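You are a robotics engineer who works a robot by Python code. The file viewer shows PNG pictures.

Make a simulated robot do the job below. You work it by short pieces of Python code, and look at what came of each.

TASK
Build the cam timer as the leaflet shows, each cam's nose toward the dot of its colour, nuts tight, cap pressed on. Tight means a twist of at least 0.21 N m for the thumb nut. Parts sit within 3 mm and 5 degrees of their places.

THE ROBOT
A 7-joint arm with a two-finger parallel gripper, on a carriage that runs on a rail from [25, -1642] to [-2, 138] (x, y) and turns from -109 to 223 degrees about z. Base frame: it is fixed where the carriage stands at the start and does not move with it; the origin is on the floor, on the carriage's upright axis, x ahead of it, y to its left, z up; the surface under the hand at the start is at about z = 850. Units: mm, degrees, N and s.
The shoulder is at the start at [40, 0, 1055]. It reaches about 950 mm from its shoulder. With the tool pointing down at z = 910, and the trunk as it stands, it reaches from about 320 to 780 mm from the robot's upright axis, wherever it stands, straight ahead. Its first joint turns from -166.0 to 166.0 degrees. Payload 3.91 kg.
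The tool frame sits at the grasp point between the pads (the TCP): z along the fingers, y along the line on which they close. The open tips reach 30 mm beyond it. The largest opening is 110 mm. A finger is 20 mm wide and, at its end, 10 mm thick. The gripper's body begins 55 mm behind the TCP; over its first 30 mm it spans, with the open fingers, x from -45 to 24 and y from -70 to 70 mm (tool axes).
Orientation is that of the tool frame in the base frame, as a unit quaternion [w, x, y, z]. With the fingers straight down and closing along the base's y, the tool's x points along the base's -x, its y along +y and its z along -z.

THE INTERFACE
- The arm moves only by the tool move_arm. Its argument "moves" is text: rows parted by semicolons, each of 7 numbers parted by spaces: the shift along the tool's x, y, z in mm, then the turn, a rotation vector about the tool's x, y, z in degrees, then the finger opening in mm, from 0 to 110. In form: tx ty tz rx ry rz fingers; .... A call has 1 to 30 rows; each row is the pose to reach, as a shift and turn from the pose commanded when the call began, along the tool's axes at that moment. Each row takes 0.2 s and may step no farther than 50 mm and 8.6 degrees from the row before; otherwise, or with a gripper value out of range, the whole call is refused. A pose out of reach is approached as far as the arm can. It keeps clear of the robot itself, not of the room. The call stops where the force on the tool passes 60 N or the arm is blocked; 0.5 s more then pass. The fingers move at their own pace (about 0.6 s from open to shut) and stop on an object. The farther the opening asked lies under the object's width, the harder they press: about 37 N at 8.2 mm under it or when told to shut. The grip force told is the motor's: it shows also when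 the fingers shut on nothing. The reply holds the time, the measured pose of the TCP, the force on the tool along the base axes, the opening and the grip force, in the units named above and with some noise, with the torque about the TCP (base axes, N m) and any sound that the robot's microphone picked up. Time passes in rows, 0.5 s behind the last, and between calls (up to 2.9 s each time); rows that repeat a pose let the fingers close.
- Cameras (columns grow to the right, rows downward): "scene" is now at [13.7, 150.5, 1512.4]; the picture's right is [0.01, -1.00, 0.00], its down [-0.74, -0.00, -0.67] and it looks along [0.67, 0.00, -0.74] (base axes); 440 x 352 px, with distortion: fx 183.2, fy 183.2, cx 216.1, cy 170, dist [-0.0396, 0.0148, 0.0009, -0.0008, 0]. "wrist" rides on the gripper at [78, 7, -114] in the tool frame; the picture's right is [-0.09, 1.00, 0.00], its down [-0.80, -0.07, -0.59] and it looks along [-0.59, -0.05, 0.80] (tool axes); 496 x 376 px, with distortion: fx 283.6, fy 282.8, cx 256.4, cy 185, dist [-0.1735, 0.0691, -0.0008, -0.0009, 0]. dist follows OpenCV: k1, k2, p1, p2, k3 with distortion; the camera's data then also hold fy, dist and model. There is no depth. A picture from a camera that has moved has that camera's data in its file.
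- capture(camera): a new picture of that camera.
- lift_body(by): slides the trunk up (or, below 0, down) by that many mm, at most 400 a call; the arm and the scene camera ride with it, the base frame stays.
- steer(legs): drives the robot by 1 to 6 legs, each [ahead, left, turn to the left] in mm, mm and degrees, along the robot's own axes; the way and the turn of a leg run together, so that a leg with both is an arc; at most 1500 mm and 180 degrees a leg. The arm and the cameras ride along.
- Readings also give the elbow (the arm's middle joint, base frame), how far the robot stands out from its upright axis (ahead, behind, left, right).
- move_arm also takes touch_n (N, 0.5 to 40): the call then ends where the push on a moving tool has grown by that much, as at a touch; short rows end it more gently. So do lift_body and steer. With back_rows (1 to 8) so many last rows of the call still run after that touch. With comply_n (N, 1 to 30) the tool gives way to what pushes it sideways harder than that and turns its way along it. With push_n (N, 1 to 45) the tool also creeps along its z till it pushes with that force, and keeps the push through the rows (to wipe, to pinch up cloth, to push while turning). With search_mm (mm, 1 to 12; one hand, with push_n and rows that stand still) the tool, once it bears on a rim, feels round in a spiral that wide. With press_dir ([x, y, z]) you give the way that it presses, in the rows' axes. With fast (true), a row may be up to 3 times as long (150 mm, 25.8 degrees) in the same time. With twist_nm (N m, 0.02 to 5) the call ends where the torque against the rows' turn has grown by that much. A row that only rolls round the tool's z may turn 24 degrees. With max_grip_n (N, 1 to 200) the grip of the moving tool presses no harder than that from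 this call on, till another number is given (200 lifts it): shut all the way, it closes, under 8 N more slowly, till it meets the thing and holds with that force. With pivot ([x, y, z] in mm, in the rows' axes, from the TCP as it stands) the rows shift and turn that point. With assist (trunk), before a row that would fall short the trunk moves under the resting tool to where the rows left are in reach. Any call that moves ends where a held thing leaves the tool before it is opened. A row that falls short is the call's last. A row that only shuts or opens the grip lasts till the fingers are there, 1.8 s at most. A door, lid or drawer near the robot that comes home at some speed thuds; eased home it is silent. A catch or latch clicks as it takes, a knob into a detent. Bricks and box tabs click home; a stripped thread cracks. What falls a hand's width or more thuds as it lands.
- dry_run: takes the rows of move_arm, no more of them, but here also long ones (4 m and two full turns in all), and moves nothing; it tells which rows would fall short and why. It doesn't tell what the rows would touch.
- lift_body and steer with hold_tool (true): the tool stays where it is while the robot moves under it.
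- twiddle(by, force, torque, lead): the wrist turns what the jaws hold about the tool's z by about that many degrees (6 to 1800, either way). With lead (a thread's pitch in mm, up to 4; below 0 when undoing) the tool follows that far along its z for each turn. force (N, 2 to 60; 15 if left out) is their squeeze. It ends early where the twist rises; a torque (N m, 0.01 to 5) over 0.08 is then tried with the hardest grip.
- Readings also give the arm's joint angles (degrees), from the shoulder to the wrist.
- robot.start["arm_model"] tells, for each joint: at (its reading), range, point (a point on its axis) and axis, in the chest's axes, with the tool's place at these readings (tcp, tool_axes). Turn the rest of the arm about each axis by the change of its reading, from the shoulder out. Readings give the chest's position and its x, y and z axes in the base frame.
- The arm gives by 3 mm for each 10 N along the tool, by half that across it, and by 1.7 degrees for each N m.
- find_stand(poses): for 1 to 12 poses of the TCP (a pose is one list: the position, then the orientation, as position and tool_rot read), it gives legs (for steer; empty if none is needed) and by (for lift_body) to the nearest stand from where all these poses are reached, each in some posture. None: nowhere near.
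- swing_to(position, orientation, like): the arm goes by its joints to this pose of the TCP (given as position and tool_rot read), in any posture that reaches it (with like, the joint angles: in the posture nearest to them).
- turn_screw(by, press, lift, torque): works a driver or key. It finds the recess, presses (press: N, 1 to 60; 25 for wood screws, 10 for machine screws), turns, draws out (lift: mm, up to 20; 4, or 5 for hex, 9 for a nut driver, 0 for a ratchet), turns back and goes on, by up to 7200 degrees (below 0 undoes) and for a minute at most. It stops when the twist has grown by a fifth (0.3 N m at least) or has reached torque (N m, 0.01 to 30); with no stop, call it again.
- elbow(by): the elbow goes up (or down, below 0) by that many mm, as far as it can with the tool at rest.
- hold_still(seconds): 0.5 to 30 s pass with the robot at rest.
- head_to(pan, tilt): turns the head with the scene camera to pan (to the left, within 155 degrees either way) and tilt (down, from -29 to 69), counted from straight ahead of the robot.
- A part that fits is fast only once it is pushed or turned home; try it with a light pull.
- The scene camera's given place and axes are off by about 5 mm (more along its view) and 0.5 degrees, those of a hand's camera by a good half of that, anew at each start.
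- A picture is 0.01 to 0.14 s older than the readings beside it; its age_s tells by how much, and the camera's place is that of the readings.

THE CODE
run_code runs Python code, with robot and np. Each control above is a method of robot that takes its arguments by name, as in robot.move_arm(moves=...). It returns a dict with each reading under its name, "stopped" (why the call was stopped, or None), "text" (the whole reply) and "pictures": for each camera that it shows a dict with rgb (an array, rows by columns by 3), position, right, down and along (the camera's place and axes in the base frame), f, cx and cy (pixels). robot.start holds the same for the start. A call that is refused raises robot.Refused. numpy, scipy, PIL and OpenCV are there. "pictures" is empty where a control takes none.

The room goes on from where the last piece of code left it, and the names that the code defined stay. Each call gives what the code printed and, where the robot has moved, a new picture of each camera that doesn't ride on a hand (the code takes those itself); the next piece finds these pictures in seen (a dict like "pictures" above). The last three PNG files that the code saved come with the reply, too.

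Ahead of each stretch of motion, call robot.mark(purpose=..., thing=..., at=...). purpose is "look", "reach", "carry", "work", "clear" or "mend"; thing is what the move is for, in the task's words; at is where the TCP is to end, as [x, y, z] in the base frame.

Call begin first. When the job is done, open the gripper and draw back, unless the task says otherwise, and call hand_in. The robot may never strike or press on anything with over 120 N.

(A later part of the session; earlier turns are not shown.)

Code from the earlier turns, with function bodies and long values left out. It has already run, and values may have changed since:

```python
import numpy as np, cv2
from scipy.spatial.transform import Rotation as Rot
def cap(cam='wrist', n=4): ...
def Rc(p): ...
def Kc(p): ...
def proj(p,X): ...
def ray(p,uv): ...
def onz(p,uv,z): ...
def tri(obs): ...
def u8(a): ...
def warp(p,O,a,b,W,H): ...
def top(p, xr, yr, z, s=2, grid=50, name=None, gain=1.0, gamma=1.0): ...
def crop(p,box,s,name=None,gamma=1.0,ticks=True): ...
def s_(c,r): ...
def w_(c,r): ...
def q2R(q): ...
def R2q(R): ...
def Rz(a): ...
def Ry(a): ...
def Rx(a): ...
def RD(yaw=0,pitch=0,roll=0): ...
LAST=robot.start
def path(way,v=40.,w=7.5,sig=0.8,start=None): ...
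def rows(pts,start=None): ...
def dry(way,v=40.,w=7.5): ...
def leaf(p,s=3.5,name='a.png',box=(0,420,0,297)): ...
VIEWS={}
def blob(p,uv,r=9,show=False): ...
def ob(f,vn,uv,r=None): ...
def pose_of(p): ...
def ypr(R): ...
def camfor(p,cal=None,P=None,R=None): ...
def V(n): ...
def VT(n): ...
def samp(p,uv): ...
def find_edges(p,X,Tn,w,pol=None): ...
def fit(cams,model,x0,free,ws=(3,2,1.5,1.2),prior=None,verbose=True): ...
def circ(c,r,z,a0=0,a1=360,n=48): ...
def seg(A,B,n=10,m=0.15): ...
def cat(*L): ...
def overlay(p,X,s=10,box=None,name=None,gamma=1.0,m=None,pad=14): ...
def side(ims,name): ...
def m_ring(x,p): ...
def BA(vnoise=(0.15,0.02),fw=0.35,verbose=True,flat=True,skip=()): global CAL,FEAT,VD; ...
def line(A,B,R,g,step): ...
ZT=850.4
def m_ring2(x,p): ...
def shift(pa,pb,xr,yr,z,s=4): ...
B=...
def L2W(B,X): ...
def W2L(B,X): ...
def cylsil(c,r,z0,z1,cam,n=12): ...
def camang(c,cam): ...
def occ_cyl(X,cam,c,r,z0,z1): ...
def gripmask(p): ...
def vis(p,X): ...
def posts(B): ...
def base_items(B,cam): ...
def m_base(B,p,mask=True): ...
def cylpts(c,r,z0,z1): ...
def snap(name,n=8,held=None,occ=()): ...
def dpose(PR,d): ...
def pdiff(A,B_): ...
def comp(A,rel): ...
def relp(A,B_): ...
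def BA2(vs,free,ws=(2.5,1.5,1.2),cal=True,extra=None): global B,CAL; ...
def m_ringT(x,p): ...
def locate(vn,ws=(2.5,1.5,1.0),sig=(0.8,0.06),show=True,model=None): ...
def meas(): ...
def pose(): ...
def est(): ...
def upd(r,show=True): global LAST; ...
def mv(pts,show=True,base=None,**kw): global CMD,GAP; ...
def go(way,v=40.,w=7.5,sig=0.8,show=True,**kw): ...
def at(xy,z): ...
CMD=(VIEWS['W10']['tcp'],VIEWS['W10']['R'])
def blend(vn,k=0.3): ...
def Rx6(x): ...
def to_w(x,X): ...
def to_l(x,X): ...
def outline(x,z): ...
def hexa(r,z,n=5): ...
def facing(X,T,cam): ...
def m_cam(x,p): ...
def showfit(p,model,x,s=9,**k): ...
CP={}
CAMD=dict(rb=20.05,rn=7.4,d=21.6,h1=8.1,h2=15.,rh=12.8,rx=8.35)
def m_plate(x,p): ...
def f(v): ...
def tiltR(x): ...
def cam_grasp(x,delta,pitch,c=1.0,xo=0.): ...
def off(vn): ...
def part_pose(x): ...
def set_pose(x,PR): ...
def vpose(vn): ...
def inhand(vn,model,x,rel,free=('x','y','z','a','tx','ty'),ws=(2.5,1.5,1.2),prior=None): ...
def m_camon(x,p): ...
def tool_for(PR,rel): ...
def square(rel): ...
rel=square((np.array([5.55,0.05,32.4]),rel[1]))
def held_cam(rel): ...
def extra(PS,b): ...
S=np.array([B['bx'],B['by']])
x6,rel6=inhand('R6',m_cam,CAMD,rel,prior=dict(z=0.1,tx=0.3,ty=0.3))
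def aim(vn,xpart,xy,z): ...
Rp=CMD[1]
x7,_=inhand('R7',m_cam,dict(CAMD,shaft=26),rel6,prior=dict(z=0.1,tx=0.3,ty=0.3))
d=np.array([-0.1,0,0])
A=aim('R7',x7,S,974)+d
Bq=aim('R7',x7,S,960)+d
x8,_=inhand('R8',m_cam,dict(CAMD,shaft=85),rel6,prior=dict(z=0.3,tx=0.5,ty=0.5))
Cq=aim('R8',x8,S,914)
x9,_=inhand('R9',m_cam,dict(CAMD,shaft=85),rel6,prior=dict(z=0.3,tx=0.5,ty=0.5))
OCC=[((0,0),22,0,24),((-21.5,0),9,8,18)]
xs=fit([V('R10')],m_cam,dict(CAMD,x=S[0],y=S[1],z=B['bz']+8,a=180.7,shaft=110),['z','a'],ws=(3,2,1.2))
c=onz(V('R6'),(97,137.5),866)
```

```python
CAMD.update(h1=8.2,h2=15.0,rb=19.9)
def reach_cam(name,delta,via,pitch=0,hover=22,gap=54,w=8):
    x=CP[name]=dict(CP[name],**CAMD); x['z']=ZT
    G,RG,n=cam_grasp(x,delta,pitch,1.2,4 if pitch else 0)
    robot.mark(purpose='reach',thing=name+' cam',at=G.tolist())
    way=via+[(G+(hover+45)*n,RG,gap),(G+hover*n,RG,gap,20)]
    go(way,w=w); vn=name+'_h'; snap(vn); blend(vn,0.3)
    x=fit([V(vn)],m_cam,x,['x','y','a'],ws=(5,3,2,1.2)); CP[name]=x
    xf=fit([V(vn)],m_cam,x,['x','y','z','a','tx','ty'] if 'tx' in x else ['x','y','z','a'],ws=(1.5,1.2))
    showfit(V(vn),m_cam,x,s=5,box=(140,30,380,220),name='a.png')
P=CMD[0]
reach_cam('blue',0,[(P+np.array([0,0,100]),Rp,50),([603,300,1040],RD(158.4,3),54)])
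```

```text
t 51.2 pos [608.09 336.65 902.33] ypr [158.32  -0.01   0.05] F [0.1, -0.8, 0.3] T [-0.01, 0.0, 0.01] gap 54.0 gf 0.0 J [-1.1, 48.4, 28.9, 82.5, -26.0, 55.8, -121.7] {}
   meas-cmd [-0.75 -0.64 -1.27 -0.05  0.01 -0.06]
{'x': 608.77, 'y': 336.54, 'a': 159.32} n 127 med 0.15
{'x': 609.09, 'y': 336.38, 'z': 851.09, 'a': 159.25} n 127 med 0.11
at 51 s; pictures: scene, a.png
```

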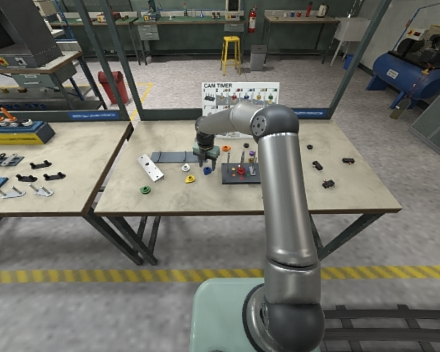

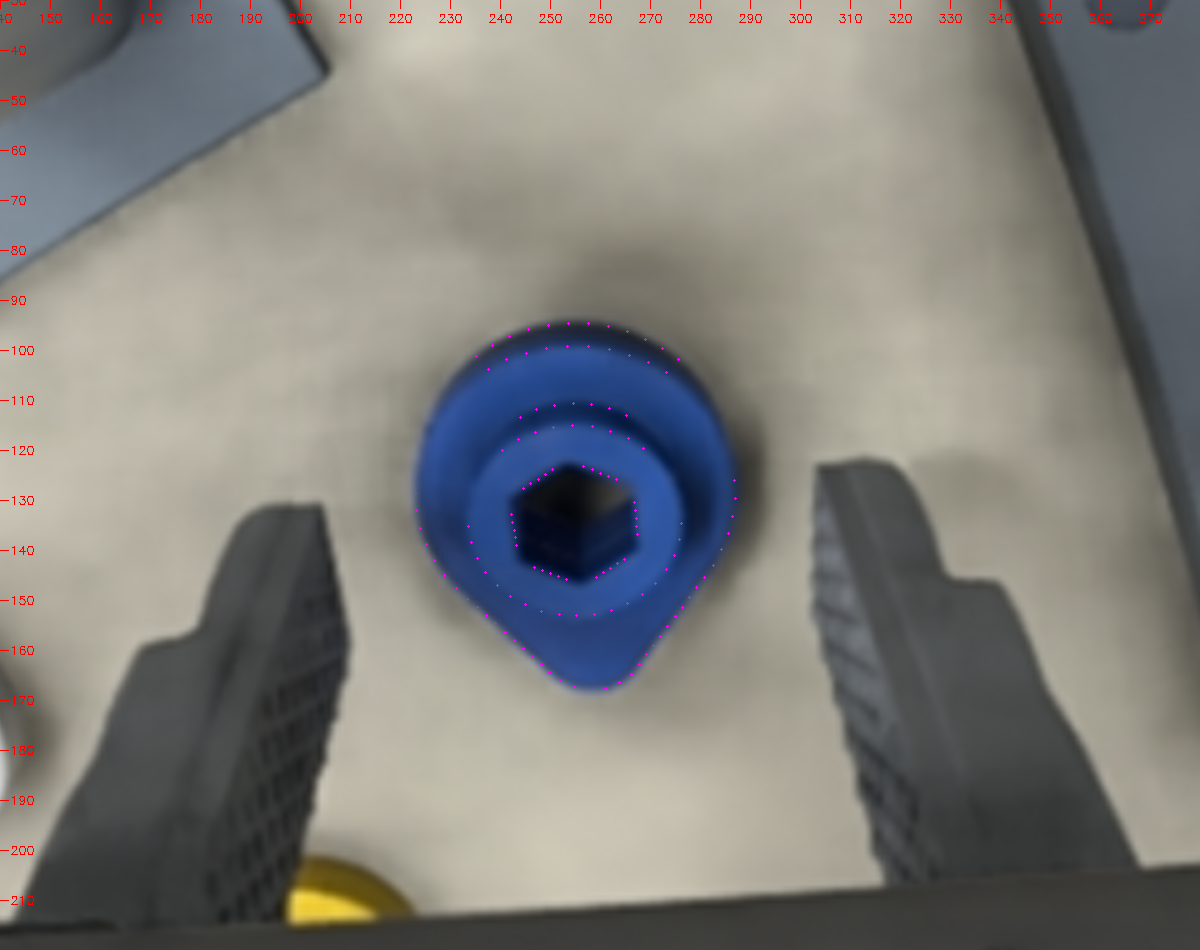

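```python
def grip_cam(name,delta,pitch=0,c=1.4,force=20):
    global REL
    x=CP[name]; vn=name+'_h'; G,RG,n=cam_grasp(x,delta,pitch,c,4 if pitch else 0); G=G+off(vn)
    pts=path([(G,RG,48)],v=9,sig=0.6,start=CMD); mv(pts+[pts[-1],(G,RG,0),(G,RG,0)],max_grip_n=force)
    vn=name+'_g'; snap(vn); blend(vn,0.3); p=VIEWS[vn]; p['tcp']=0.5*(p['tcp']+G-off(name+'_h'))
    y=fit([V(vn)],m_cam,x,['x','y','a'],ws=(3,2,1.2)); y2=fit([V(vn)],m_cam,dict(y,tx=0,ty=0),['x','y','z','a','tx','ty'],ws=(1.5,1.2))
    y=fit([V(vn)],m_cam,dict(y,z=ZT+0.3*np.clip(y2['z']-ZT,-1.5,1.5)),['x','y','a'],ws=(1.2,),verbose=False)
    REL=square(relp(vpose(vn),part_pose(y))); print('REL',REL[0]); showfit(V(vn),m_cam,y,s=5,box=(140,30,380,220),name='a.png')
grip_cam('blue',0)
```

```text
t 53.2 pos [608.43 335.35 881.14] ypr [159.13  -0.06   0.03] F [0.7, -0.8, -0.7] T [0.02, -0.01, 0.0] gap 38.9 gf 17.8 J [-1.4, 50.4, 28.4, 82.7, -27.0, 53.8, -122.0] {'mean force': [-0.03, 0.05, -0.03]}
   meas-cmd [-0.87 -1.64 -1.55 -0.05 -0.05 -0.18]
{'x': 607.46, 'y': 336.68, 'a': 159.48} n 118 med 0.24
{'x': 608.5, 'y': 336.19, 'z': 852.3, 'a': 159.43, 'tx': -0.33, 'ty': 0.14} n 117 med 0.10
REL [-1.14 -0.   30.85]
at 53 s; pictures: scene, a.png
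```

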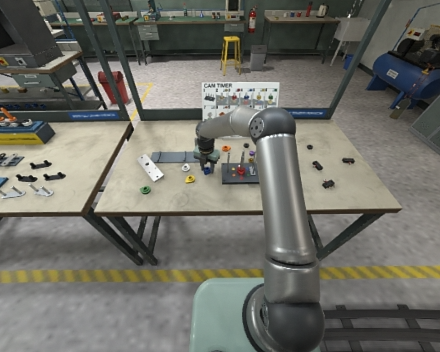

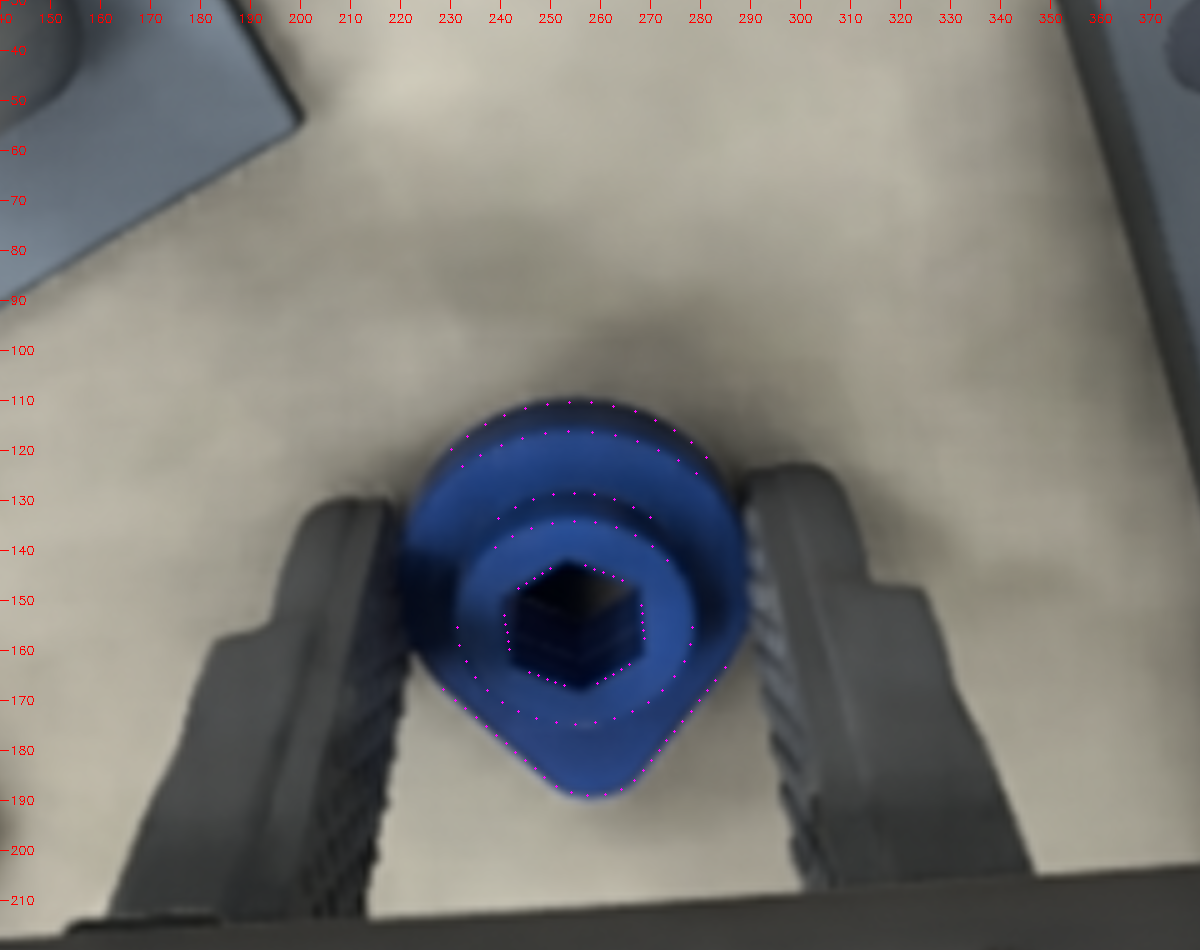

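```python
NOSE=dict(red=180,blue=-60,yellow=60,green=-120,white=0,orange=120)
def hover_cam(name,via,w=8.4,sig=0.6,zb=1006):
    global XH,REL
    Pp,Rp=tool_for((at(S,zb),Rz(NOSE[name]+B['ba'])),REL); Pp=Pp+np.array([0,0,1.0])
    way=via(Pp,Rp)+[(Pp,Rp,0,8)]
    print('rows',len(path(way,40,w,sig,start=CMD))); dry(way)
    robot.mark(purpose='carry',thing=name+' cam',at=(Pp-np.array([0,0,80])).tolist())
    go(way,w=w,sig=sig); vn=name+'_o'
    snap(vn,held=held_cam(REL),occ=OCC); locate(vn,ws=(4,2.5,1.5,1))
    XH,r=inhand(vn,m_cam,CAMD,REL,prior=dict(z=0.1,tx=0.3,ty=0.3)); print('off axis',XH['x']-S[0],XH['y']-S[1],'yaw err',(XH['a']-NOSE[name]-B['ba']+180)%360-180)
    X,T,m=m_base(B,V(vn)); X2,_,m2=m_cam(XH,V(vn)); overlay(V(vn),np.vstack([X,X2]),s=4,box=(60,0,460,220),m=np.r_[m,m2],name='a.png')
P=CMD[0]
hover_cam('blue',lambda Pp,Rp:[(at(P,930),RD(150),0),([606,322,1015],RD(95),0),([598,255,1052],RD(20),0),(Pp+np.array([0,3,10]),RD(-55),0)])
```

```text
rows 29
would fall short: row 24, 25, 26, 27, 28, 29, 30 (row 24: joint 6, 7 at its end (1 is at the shoulder); short by 2.0 mm and 110.0 degrees; another posture of the arm reaches the last pose; with assist the robot looks for a place from which the rows are in reach)
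t 59.3 pos [ 587.26  177.5  1037.03] ypr [-59.75   0.1   -0.22] F [0.3, 0.5, -0.9] T [0.02, 0.0, 0.04] gap 38.9 gf 18.3 J [-15.5, 29.0, -15.6, 88.7, 8.2, 63.6, 57.8] {}
   meas-cmd [ 0.62 -0.96 -0.82 -0.24  0.12 -0.22]
blue_o true [ 587.18  178.33 1037.13] [-59.6    0.    -0.09] -cmd [ 0.54 -0.13 -0.72 -0.08  0.05 -0.07] n 183 med 0.22
{'x': 587.6, 'y': 177.57, 'z': 1006.51, 'a': -58.69, 'tx': -0.16, 'ty': -0.15} n 117 med 0.18
  in hand [-0.87  0.02 30.62] change [ 0.27  0.03 -0.23 -0.14 -0.17 -0.64]
off axis 0.40143625543623784 0.07370692690281544 yaw err 0.5732717632106983
at 59 s; pictures: scene, a.png
```

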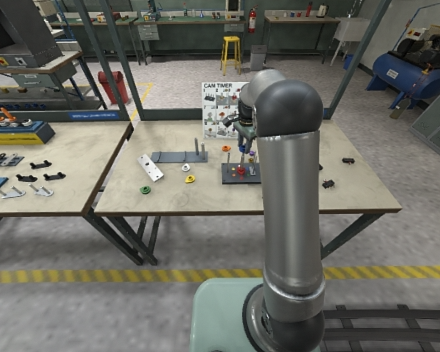

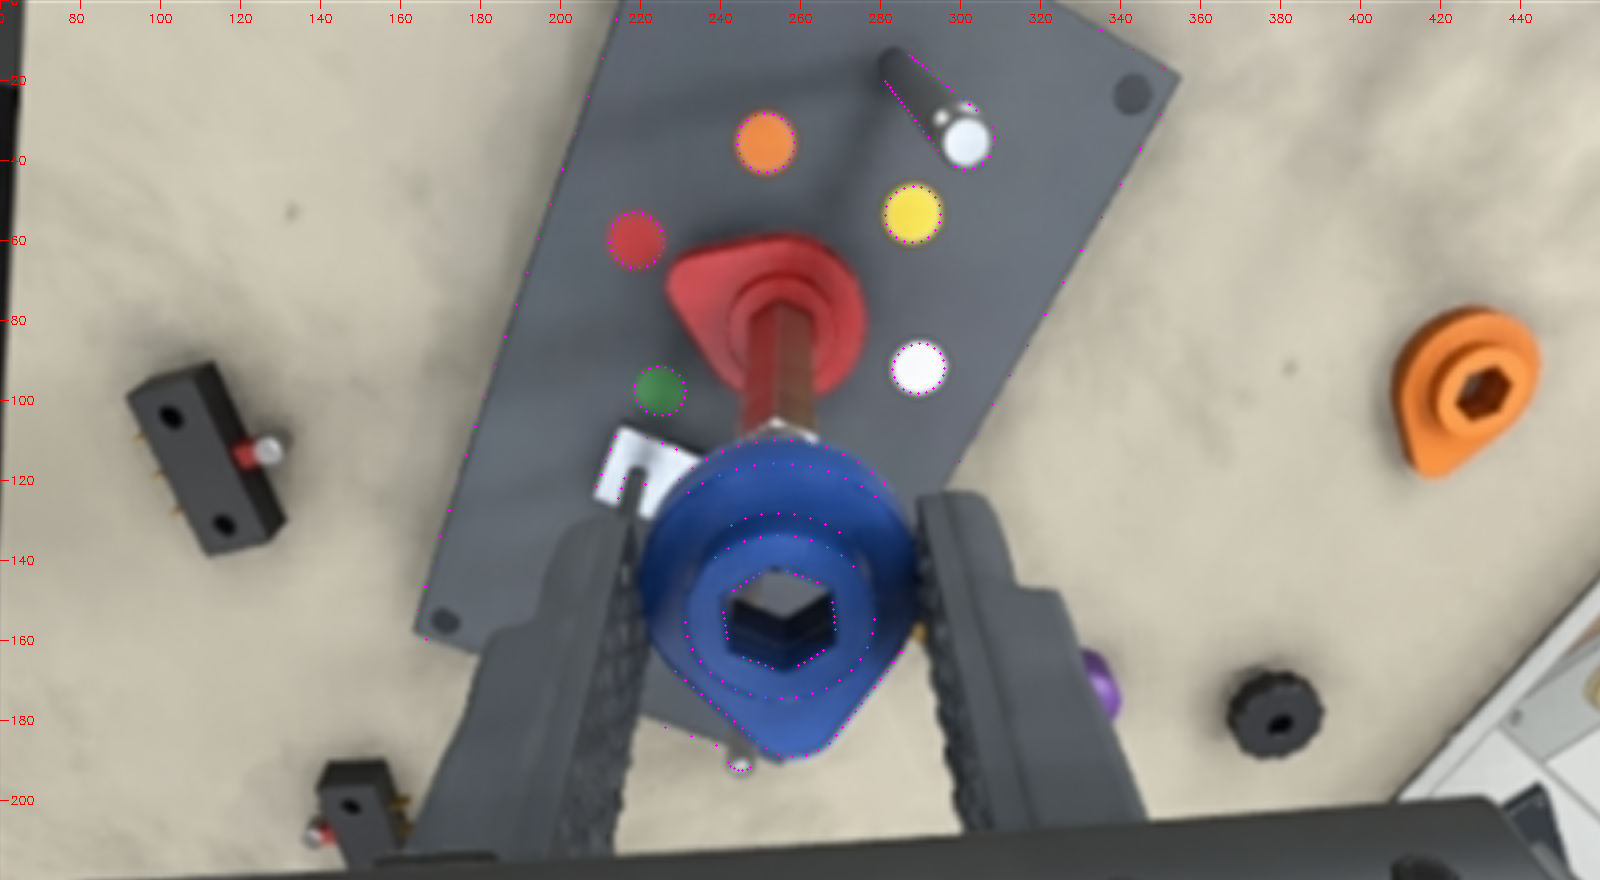

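```python
def rows(pts,start=None):
    P0,R0=start or pose(); o=[]; prev=np.zeros(3)
    for P,R,g in pts:
        t=R0.T@(np.asarray(P)-P0); rv=np.degrees(Rot.from_matrix(R0.T@R).as_rotvec()); a=np.linalg.norm(rv)
        if a>60:
            alt=rv*(a-360)/a
            if np.linalg.norm(alt-prev)<np.linalg.norm(rv-prev): rv=alt
        prev=rv; o.append(' '.join('%.3f'%x for x in [*t,*rv,min(110,max(0,g))]))
    return '; '.join(o)
def dry(way,v=40.,w=7.5):
    pts=path(way,v,w,0.8,start=CMD)
    if len(pts)>30: pts=[pts[int(round(i))] for i in np.linspace(0,len(pts)-1,30)]
    t=robot.dry_run(moves=rows(pts))['text']; print(t); return 'every row is in reach' in t
def m_camS(x,p):
    X,T,m=m_cam(x,p); m=m*~occ_cyl(X,p['position'],S,9.5,x['z']+x['h2']+0.5,B['bz']+132); return X,T,m*vis(p,X)
xs=fit([V('R10'),V('blue_o')],m_camS,dict(CAMD,x=S[0],y=S[1],z=B['bz']+8,a=181.7),['x','y','z','a'],ws=(2,1.2)); print(xs['z']-B['bz'])
xs=fit([V('R10'),V('blue_o')],m_camS,xs,['x','y','z','a','h1','h2','rb','rh'],ws=(1.5,1.2)); print(xs['z']-B['bz'],xs['z']-B['bz']+xs['h1'],xs['z']-B['bz']+xs['h2'])
side([showfit(V('R10'),m_camS,xs,s=9,pad=6,gamma=0.7),showfit(V('blue_o'),m_camS,xs,s=12,pad=6,gamma=0.7)],'a.png')
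```

```text
{'x': 587.55, 'y': 177.3, 'z': 874.51, 'a': 181.88} n 119 med 0.10
8.670839106445783
{'x': 587.51, 'y': 177.28, 'z': 873.48, 'a': 181.4, 'h1': 9.53, 'h2': 16.42, 'rb': 19.87, 'rh': 13.06} n 121 med 0.13
7.633933082349927 17.166796674259587 24.05294725165978
at 59 s; pictures: a.png
```

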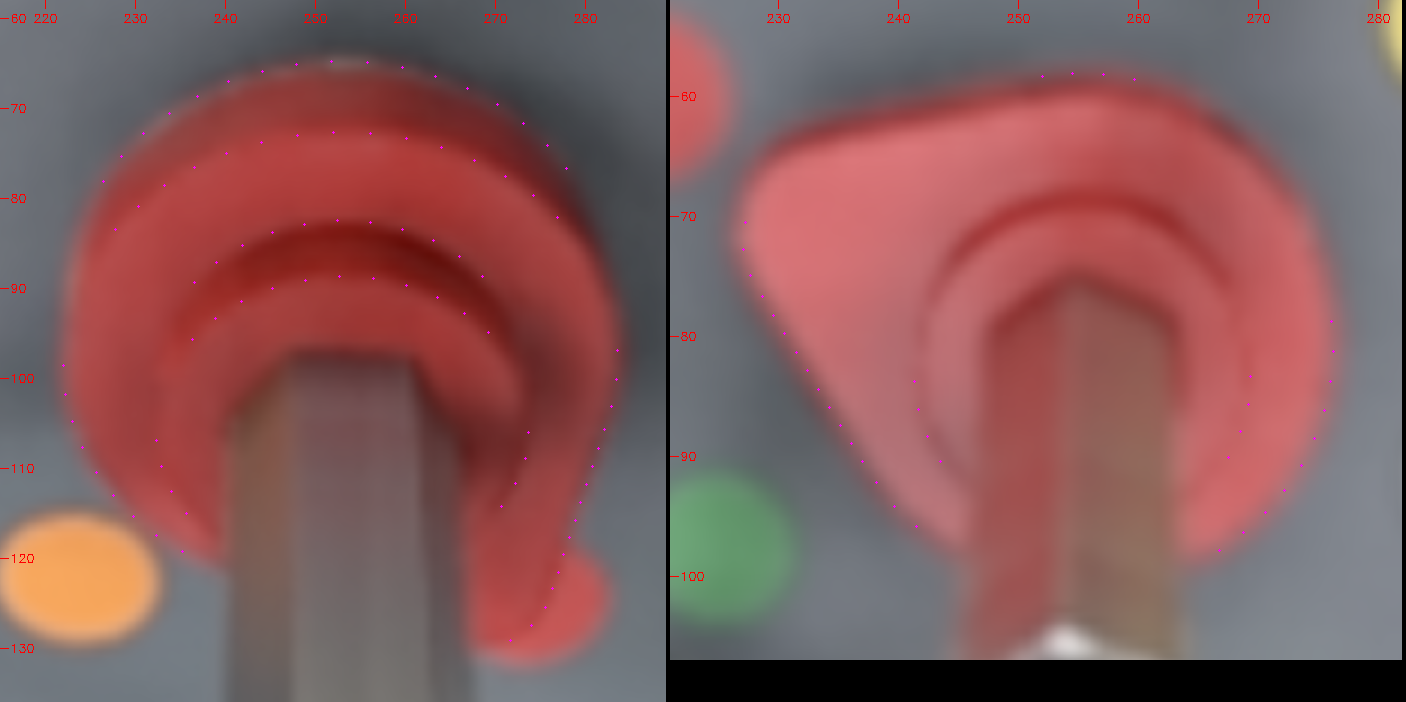

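```python
CAMD.update(h1=9.1,h2=16.0,rb=19.85,rh=12.9)
def lower_cam(name,k,zfree=None,step=4):
    """k: place in the stack"""
    global XH
    vn=name+'_o'; p=VIEWS[vn]; Rp=CMD[1]
    seat=B['bz']+8+16*k; zend=max(917.5,seat+1.5)
    ya=(NOSE[name]+B['ba']-XH['a']+180)%360-180; Rp=Rz(0.8*ya)@Rp
    d=at(S-np.array([XH['x'],XH['y']]),0)+0.35*(p['tcp']-p['cmd'][0])*np.array([1,1,0])
    f=lambda z: p['cmd'][0]+d+np.array([0,0,z-XH['z']])
    pts=[(f(1001),Rp,0)]+line(f(1001),f(972),Rp,0,5)+line(f(972),f(max(960,zend)),Rp,0,2.5)
    if zend<960: pts+=line(f(960),f(zend),Rp,0,step)
    r=mv(pts,touch_n=8)
    vn=name+'_d'; snap(vn,held=held_cam(REL),occ=OCC); locate(vn)
    XD,_=inhand(vn,m_cam,dict(CAMD,shaft=85),REL,prior=dict(z=0.3,tx=0.5,ty=0.5)); print('off axis',XD['x']-S[0],XD['y']-S[1],'above seat',XD['z']-seat)
    showfit(V(vn),m_cam,XD,s=5,box=(140,30,380,220),name='a.png',gamma=0.8)
    return r
def release_cam(name,k):
    global OCC
    robot.mark(purpose='clear',thing=name+' cam',at=at(CMD[0],1045).tolist())
    mv([(CMD[0],CMD[1],47)])
    a=np.radians(NOSE[name]); OCC=OCC+[((0,0),22,0,24+16*k),((21.5*np.cos(a),21.5*np.sin(a)),9,8+16*k,18+16*k)]
    vn=name+'_r'; snap(vn,occ=OCC); locate(vn)
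    xs=fit([V(vn)],m_camS,dict(CAMD,x=S[0],y=S[1],z=B['bz']+8+16*k,a=NOSE[name]+B['ba']),['z','a'],ws=(3,2,1.2)); print('seat',xs['z']-B['bz'],'wanted',8+16*k)
    showfit(V(vn),m_camS,xs,s=5,box=(140,30,380,220),name='b.png',gamma=0.8)
REL=(REL[0]+np.array([0,0,0.4]),REL[1])
XH,REL=inhand('blue_o',m_cam,CAMD,REL,prior=dict(z=0.15,tx=0.3,ty=0.3)); print(XH['x']-S[0],XH['y']-S[1])
r=lower_cam('blue',1)
if not r['stopped']: release_cam('blue',1)
```

```text
{'x': 587.42, 'y': 177.54, 'z': 1006.08, 'a': -59.16, 'tx': -0.84, 'ty': 0.0} n 109 med 0.12
  in hand [-0.8  -0.15 31.05] change [ 0.34 -0.15 -0.2   0.34 -0.68 -0.17]
0.2136742681339001 0.04436202029660308
t 64.3 pos [586.83 178.23 948.2 ] ypr [-59.64   0.12  -0.2 ] F [-0.3, -0.7, -1.0] T [0.0, 0.02, 0.01] gap 38.9 gf 17.7 J [-14.6, 35.0, -14.2, 94.1, 10.1, 52.2, 56.2] {}
   meas-cmd [ 0.21 -0.14 -1.07 -0.24  0.09 -0.03]
blue_d true [587.26 178.31 948.19] [-59.62  -0.    -0.11] -cmd [ 0.64 -0.06 -1.09 -0.1   0.08 -0.  ] n 126 med 0.26
{'x': 587.4, 'y': 177.95, 'z': 917.55, 'a': -58.28, 'tx': -0.57, 'ty': -1.69} n 91 med 0.13
  in hand [-0.39  0.   30.63] change [ 0.41  0.15 -0.42 -1.61 -0.63 -0.91]
off axis 0.20234511228238716 0.44550305443777916 above seat 27.710827990037046
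t 64.9 pos [586.83 178.23 948.2 ] ypr [-59.64   0.11  -0.2 ] F [0.4, 1.0, 0.1] T [0.0, 0.0, 0.01] gap 47.0 gf 0.1 J [-14.6, 35.0, -14.2, 94.1, 10.1, 52.2, 56.2] {'mean force': [-0.08, 0.08, -0.25]}
   meas-cmd [ 0.21 -0.14 -1.08 -0.24  0.09 -0.03]
blue_r true [587.26 178.31 948.21] [-59.62  -0.    -0.11] -cmd [ 0.64 -0.06 -1.07 -0.09  0.07 -0.01] n 133 med 0.27
{'z': 888.99, 'a': -53.86} n 68 med 0.21
seat 23.146751760895313 wanted 24
at 65 s; pictures: scene, a.png, b.png
```

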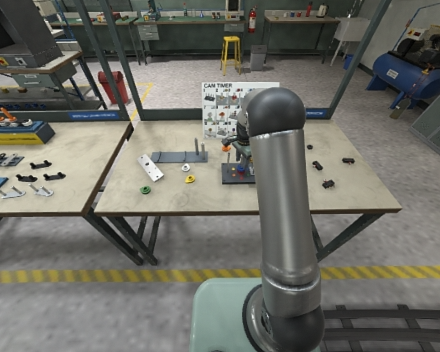

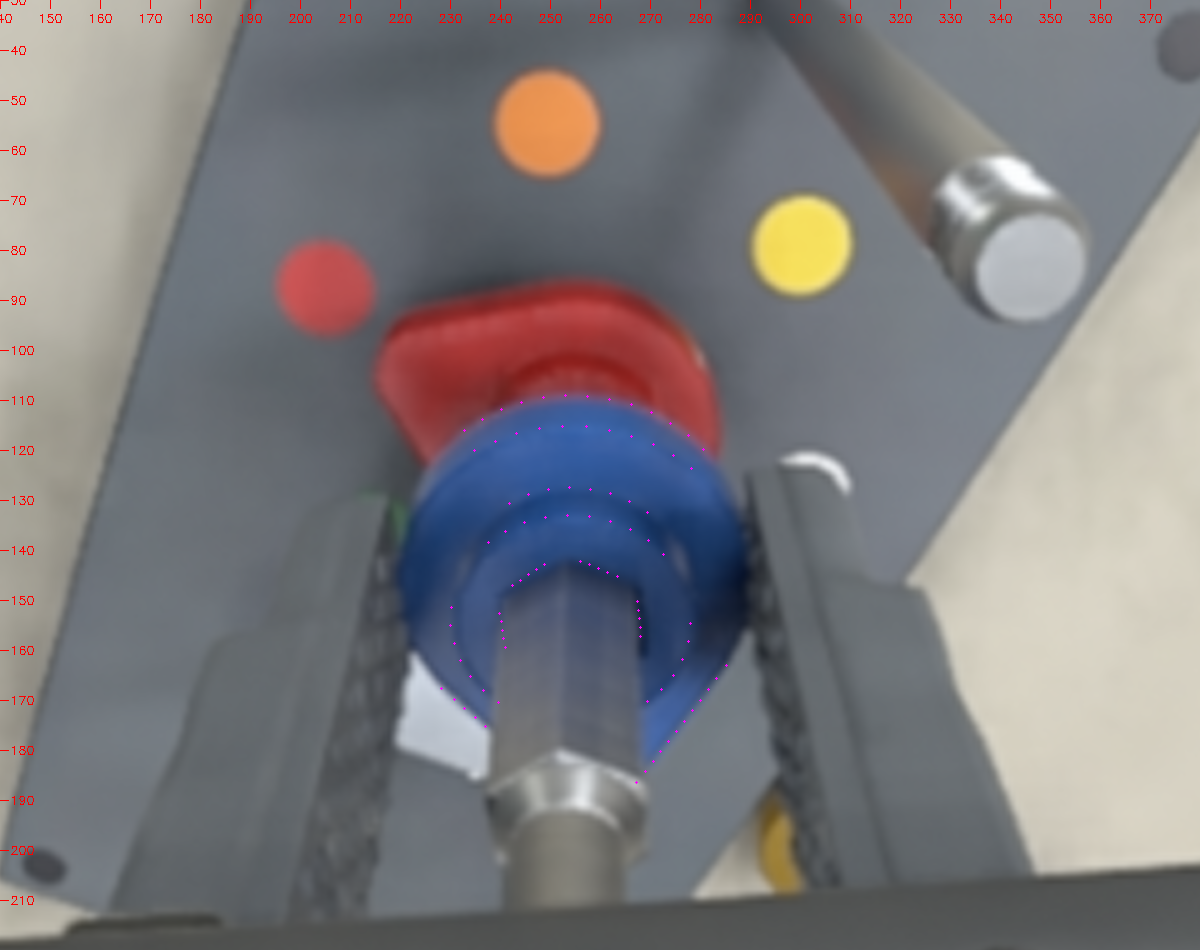

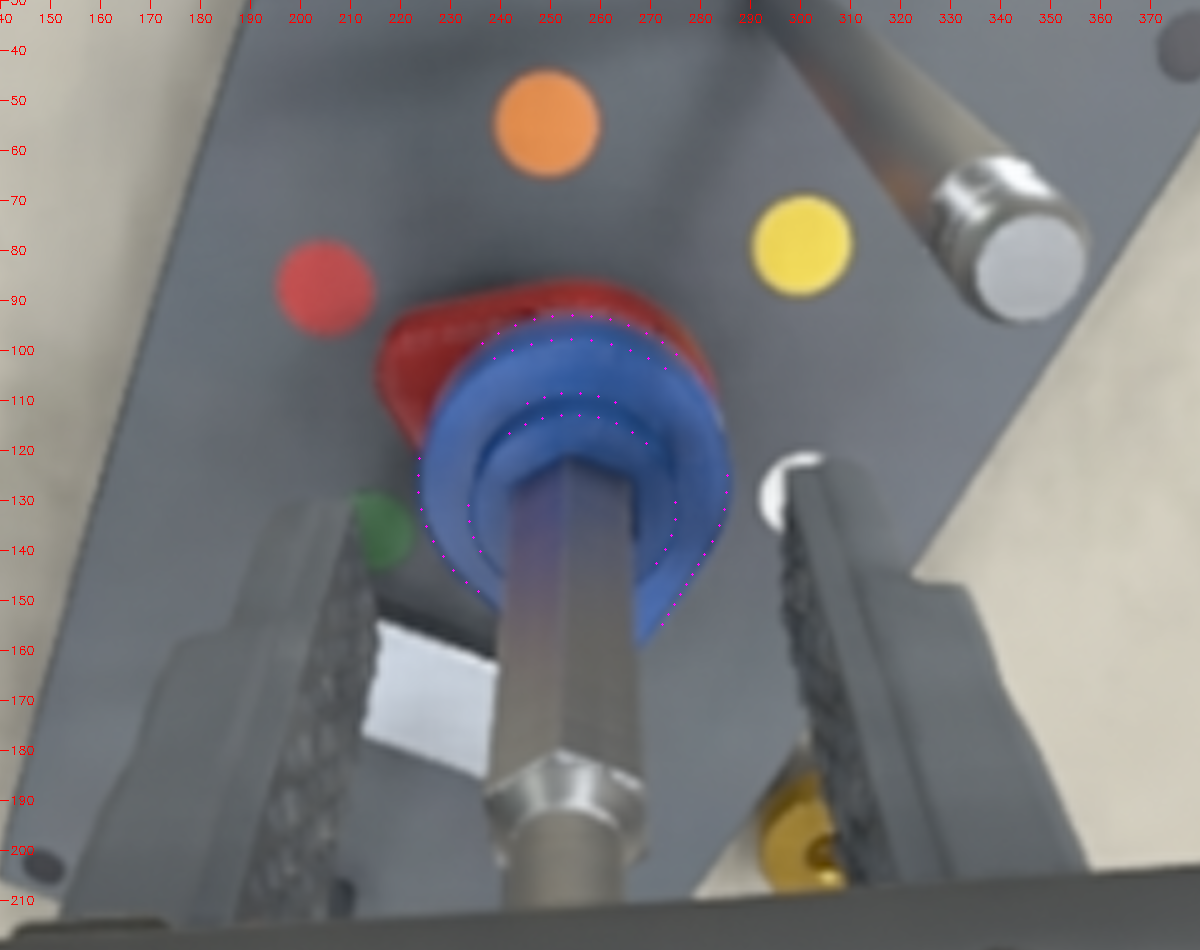

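```python
def m_camS(x,p):
    X,T,m=m_cam(x,p); cam=p['position']
    m=m*~(occ_cyl(X,cam,S,8.6,x['z']+x['h2']+0.5,B['bz']+103)|occ_cyl(X,cam,S,6,x['z']+x['h2']+0.5,B['bz']+132)); return X,T,m*vis(p,X)
xs=fit([V('blue_r')],m_camS,dict(CAMD,x=S[0],y=S[1],z=B['bz']+24,a=-59.3),['x','y','a'],ws=(2,1.2)); print(xs['x']-S[0],xs['y']-S[1])
xd=fit([V('blue_d')],m_camS,dict(CAMD,x=S[0],y=S[1],z=917.3,a=-59.3),['x','y','a'],ws=(2,1.2)); print(xd['x']-S[0],xd['y']-S[1])
a=top(V('blue_r'),(S[0]-32,S[0]+32),(S[1]-32,S[1]+32),B['bz']+33,s=12,grid=0,gamma=0.7)
for x,col in ((xs,(255,0,255)),(dict(xs,a=-59.3),(0,255,0))):
    for P in to_w(x,outline(x,9)[0]): cv2.circle(a,(int(round((S[1]+32-P[1])*12)),int(round((S[0]+32-P[0])*12))),1,col,-1)
b=top(V('blue_r'),(S[0]-16,S[0]+16),(S[1]-16,S[1]+16),B['bz']+40,s=24,grid=0,gamma=0.6)
side([a,b],'a.png')
```

```text
{'x': 587.61, 'y': 178.13, 'a': -58.17} n 66 med 0.11
0.4099027127647332 0.6277066915147032
numpy/_core/fromnumeric.py:3860: RuntimeWarning: Mean of empty slice.
  return _methods._mean(a, axis=axis, dtype=dtype,
numpy/_core/_methods.py:144: RuntimeWarning: invalid value encountered in scalar divide
  ret = ret.dtype.type(ret / rcount)
{'x': 587.2, 'y': 177.5, 'a': -59.3} n 0 med nan
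0.0 0.0
at 65 s; pictures: a.png
```

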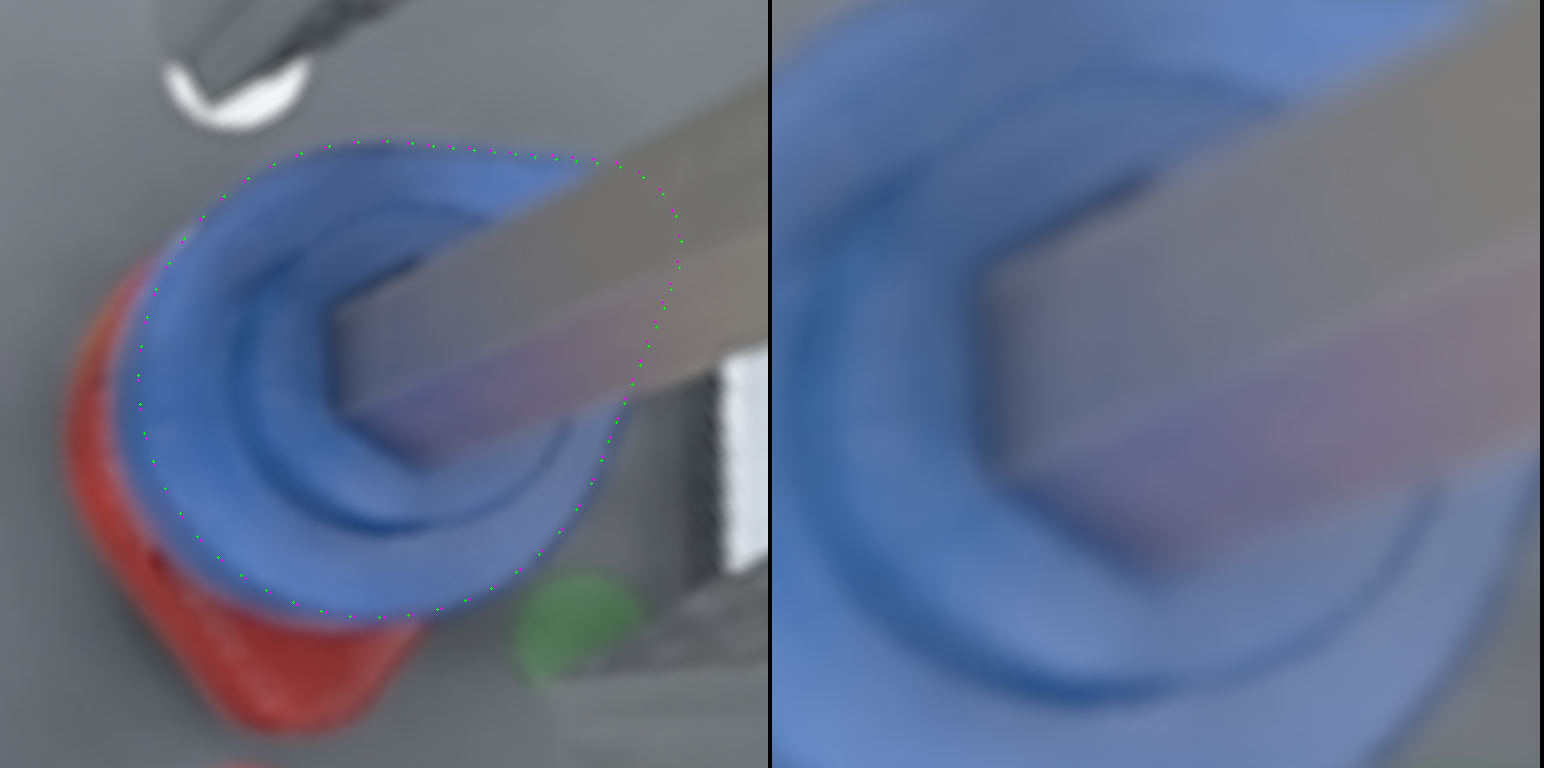

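```python
def release_cam(name,k):
    global OCC
    robot.mark(purpose='clear',thing=name+' cam',at=at(CMD[0],1045).tolist())
    mv([(CMD[0],CMD[1],47)])
    a=np.radians(NOSE[name]); OCC=OCC+[((0,0),22,0,24+16*k),((21.5*np.cos(a),21.5*np.sin(a)),9,8+16*k,18+16*k)]
    vn=name+'_r'; snap(vn,occ=OCC); locate(vn)
    xs=fit([V(vn)],m_camS,dict(CAMD,x=S[0],y=S[1],z=B['bz']+8+16*k,a=NOSE[name]+B['ba']),['x','y','a'],ws=(3,2,1.2)); print('off',xs['x']-S[0],xs['y']-S[1],'yaw',xs['a']-NOSE[name]-B['ba'])
    showfit(V(vn),m_camS,xs,s=5,box=(140,30,380,220),name='b.png',gamma=0.8)
P,Rp=CMD
reach_cam('yellow',-180,[(at(P,1045),Rp,50),([560,380,1030],RD(-46),54)])
```

```text
t 68.5 pos [556.07 413.69 902.31] ypr [-43.69   0.01  -0.32] F [-0.4, -0.1, 0.3] T [-0.04, 0.03, 0.0] gap 54.9 gf 0.0 J [-33.0, 43.1, -7.2, 86.8, 6.2, 50.8, 67.4] {}
   meas-cmd [ 2.89 -0.01 -1.29 -0.23  0.21  0.05]
{'x': 552.02, 'y': 414.32, 'a': 135.89} n 99 med 0.17
{'x': 551.76, 'y': 414.62, 'z': 851.13, 'a': 136.54} n 99 med 0.14
at 68 s; pictures: scene, a.png
```

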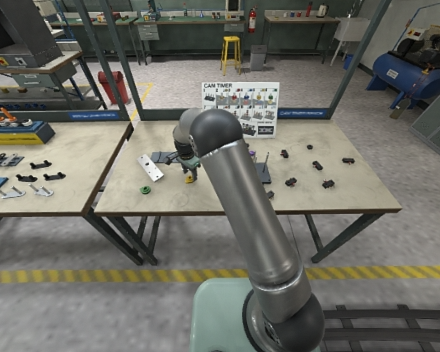

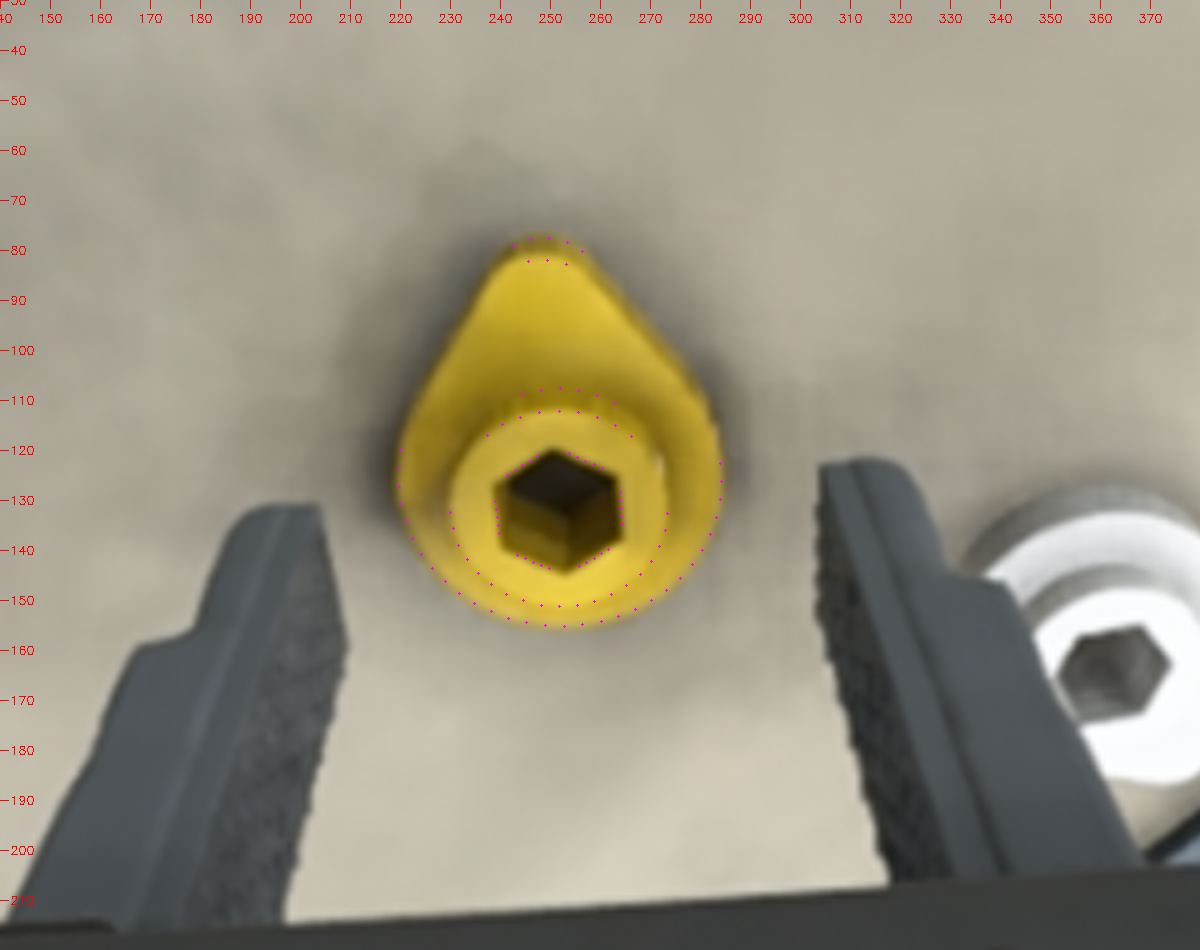

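```python
CAMD.update(d=21.9,rn=7.0,rb=19.95); CP['yellow'].update(CAMD)
grip_cam('yellow',-180)
assert 37.5<LAST['finger_gap']<40.5
import shutil; shutil.copy('a.png','b.png')
P=CMD[0]
hover_cam('yellow',lambda Pp,Rp:[(at(P,930),RD(-48),0),([560,370,1020],RD(-70),0),([578,260,1055],RD(-100),0),(Pp+np.array([0,4,10]),RD(-117),0)],sig=0.8)
```

```text
t 70.8 pos [549.75 412.93 880.74] ypr [-44.09   0.09  -0.28] F [0.6, 0.2, -1.1] T [-0.01, -0.03, 0.03] gap 38.9 gf 17.6 J [-33.2, 44.3, -7.2, 88.4, 6.5, 47.9, 67.8] {'mean force': [0.01, -0.21, 0.04]}
   meas-cmd [-0.25 -1.4  -1.96 -0.26  0.14  0.03]
{'x': 551.32, 'y': 413.34, 'a': 136.39} n 102 med 0.10
{'x': 551.34, 'y': 413.2, 'z': 850.27, 'a': 136.12, 'tx': -0.38, 'ty': 0.17} n 102 med 0.11
REL [-0.62  0.03 31.21]
rows 14
every row is in reach
t 73.9 pos [ 588.86  178.81 1037.26] ypr [-119.59    0.13    0.01] F [-0.4, -0.8, -0.7] T [-0.02, -0.01, 0.0] gap 38.9 gf 18.2 J [-24.3, 31.0, -28.4, 88.3, 15.5, 64.8, 112.3] {}
   meas-cmd [ 1.36  0.72 -0.94 -0.07  0.02  0.14]
yellow_o true [ 588.48  178.84 1037.31] [-119.68    0.06    0.03] -cmd [ 0.98  0.75 -0.9  -0.02 -0.03  0.05] n 186 med 0.19
{'x': 588.08, 'y': 178.35, 'z': 1006.12, 'a': 60.04, 'tx': -0.13, 'ty': 0.31} n 98 med 0.13
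  in hand [-0.59 -0.13 31.19] change [ 0.04 -0.16 -0.01  0.23 -0.27  0.75]
off axis 0.8749144378290339 0.8504506740841578 yaw err -0.6988178650950942
at 74 s; pictures: scene, b.png, a.png
```

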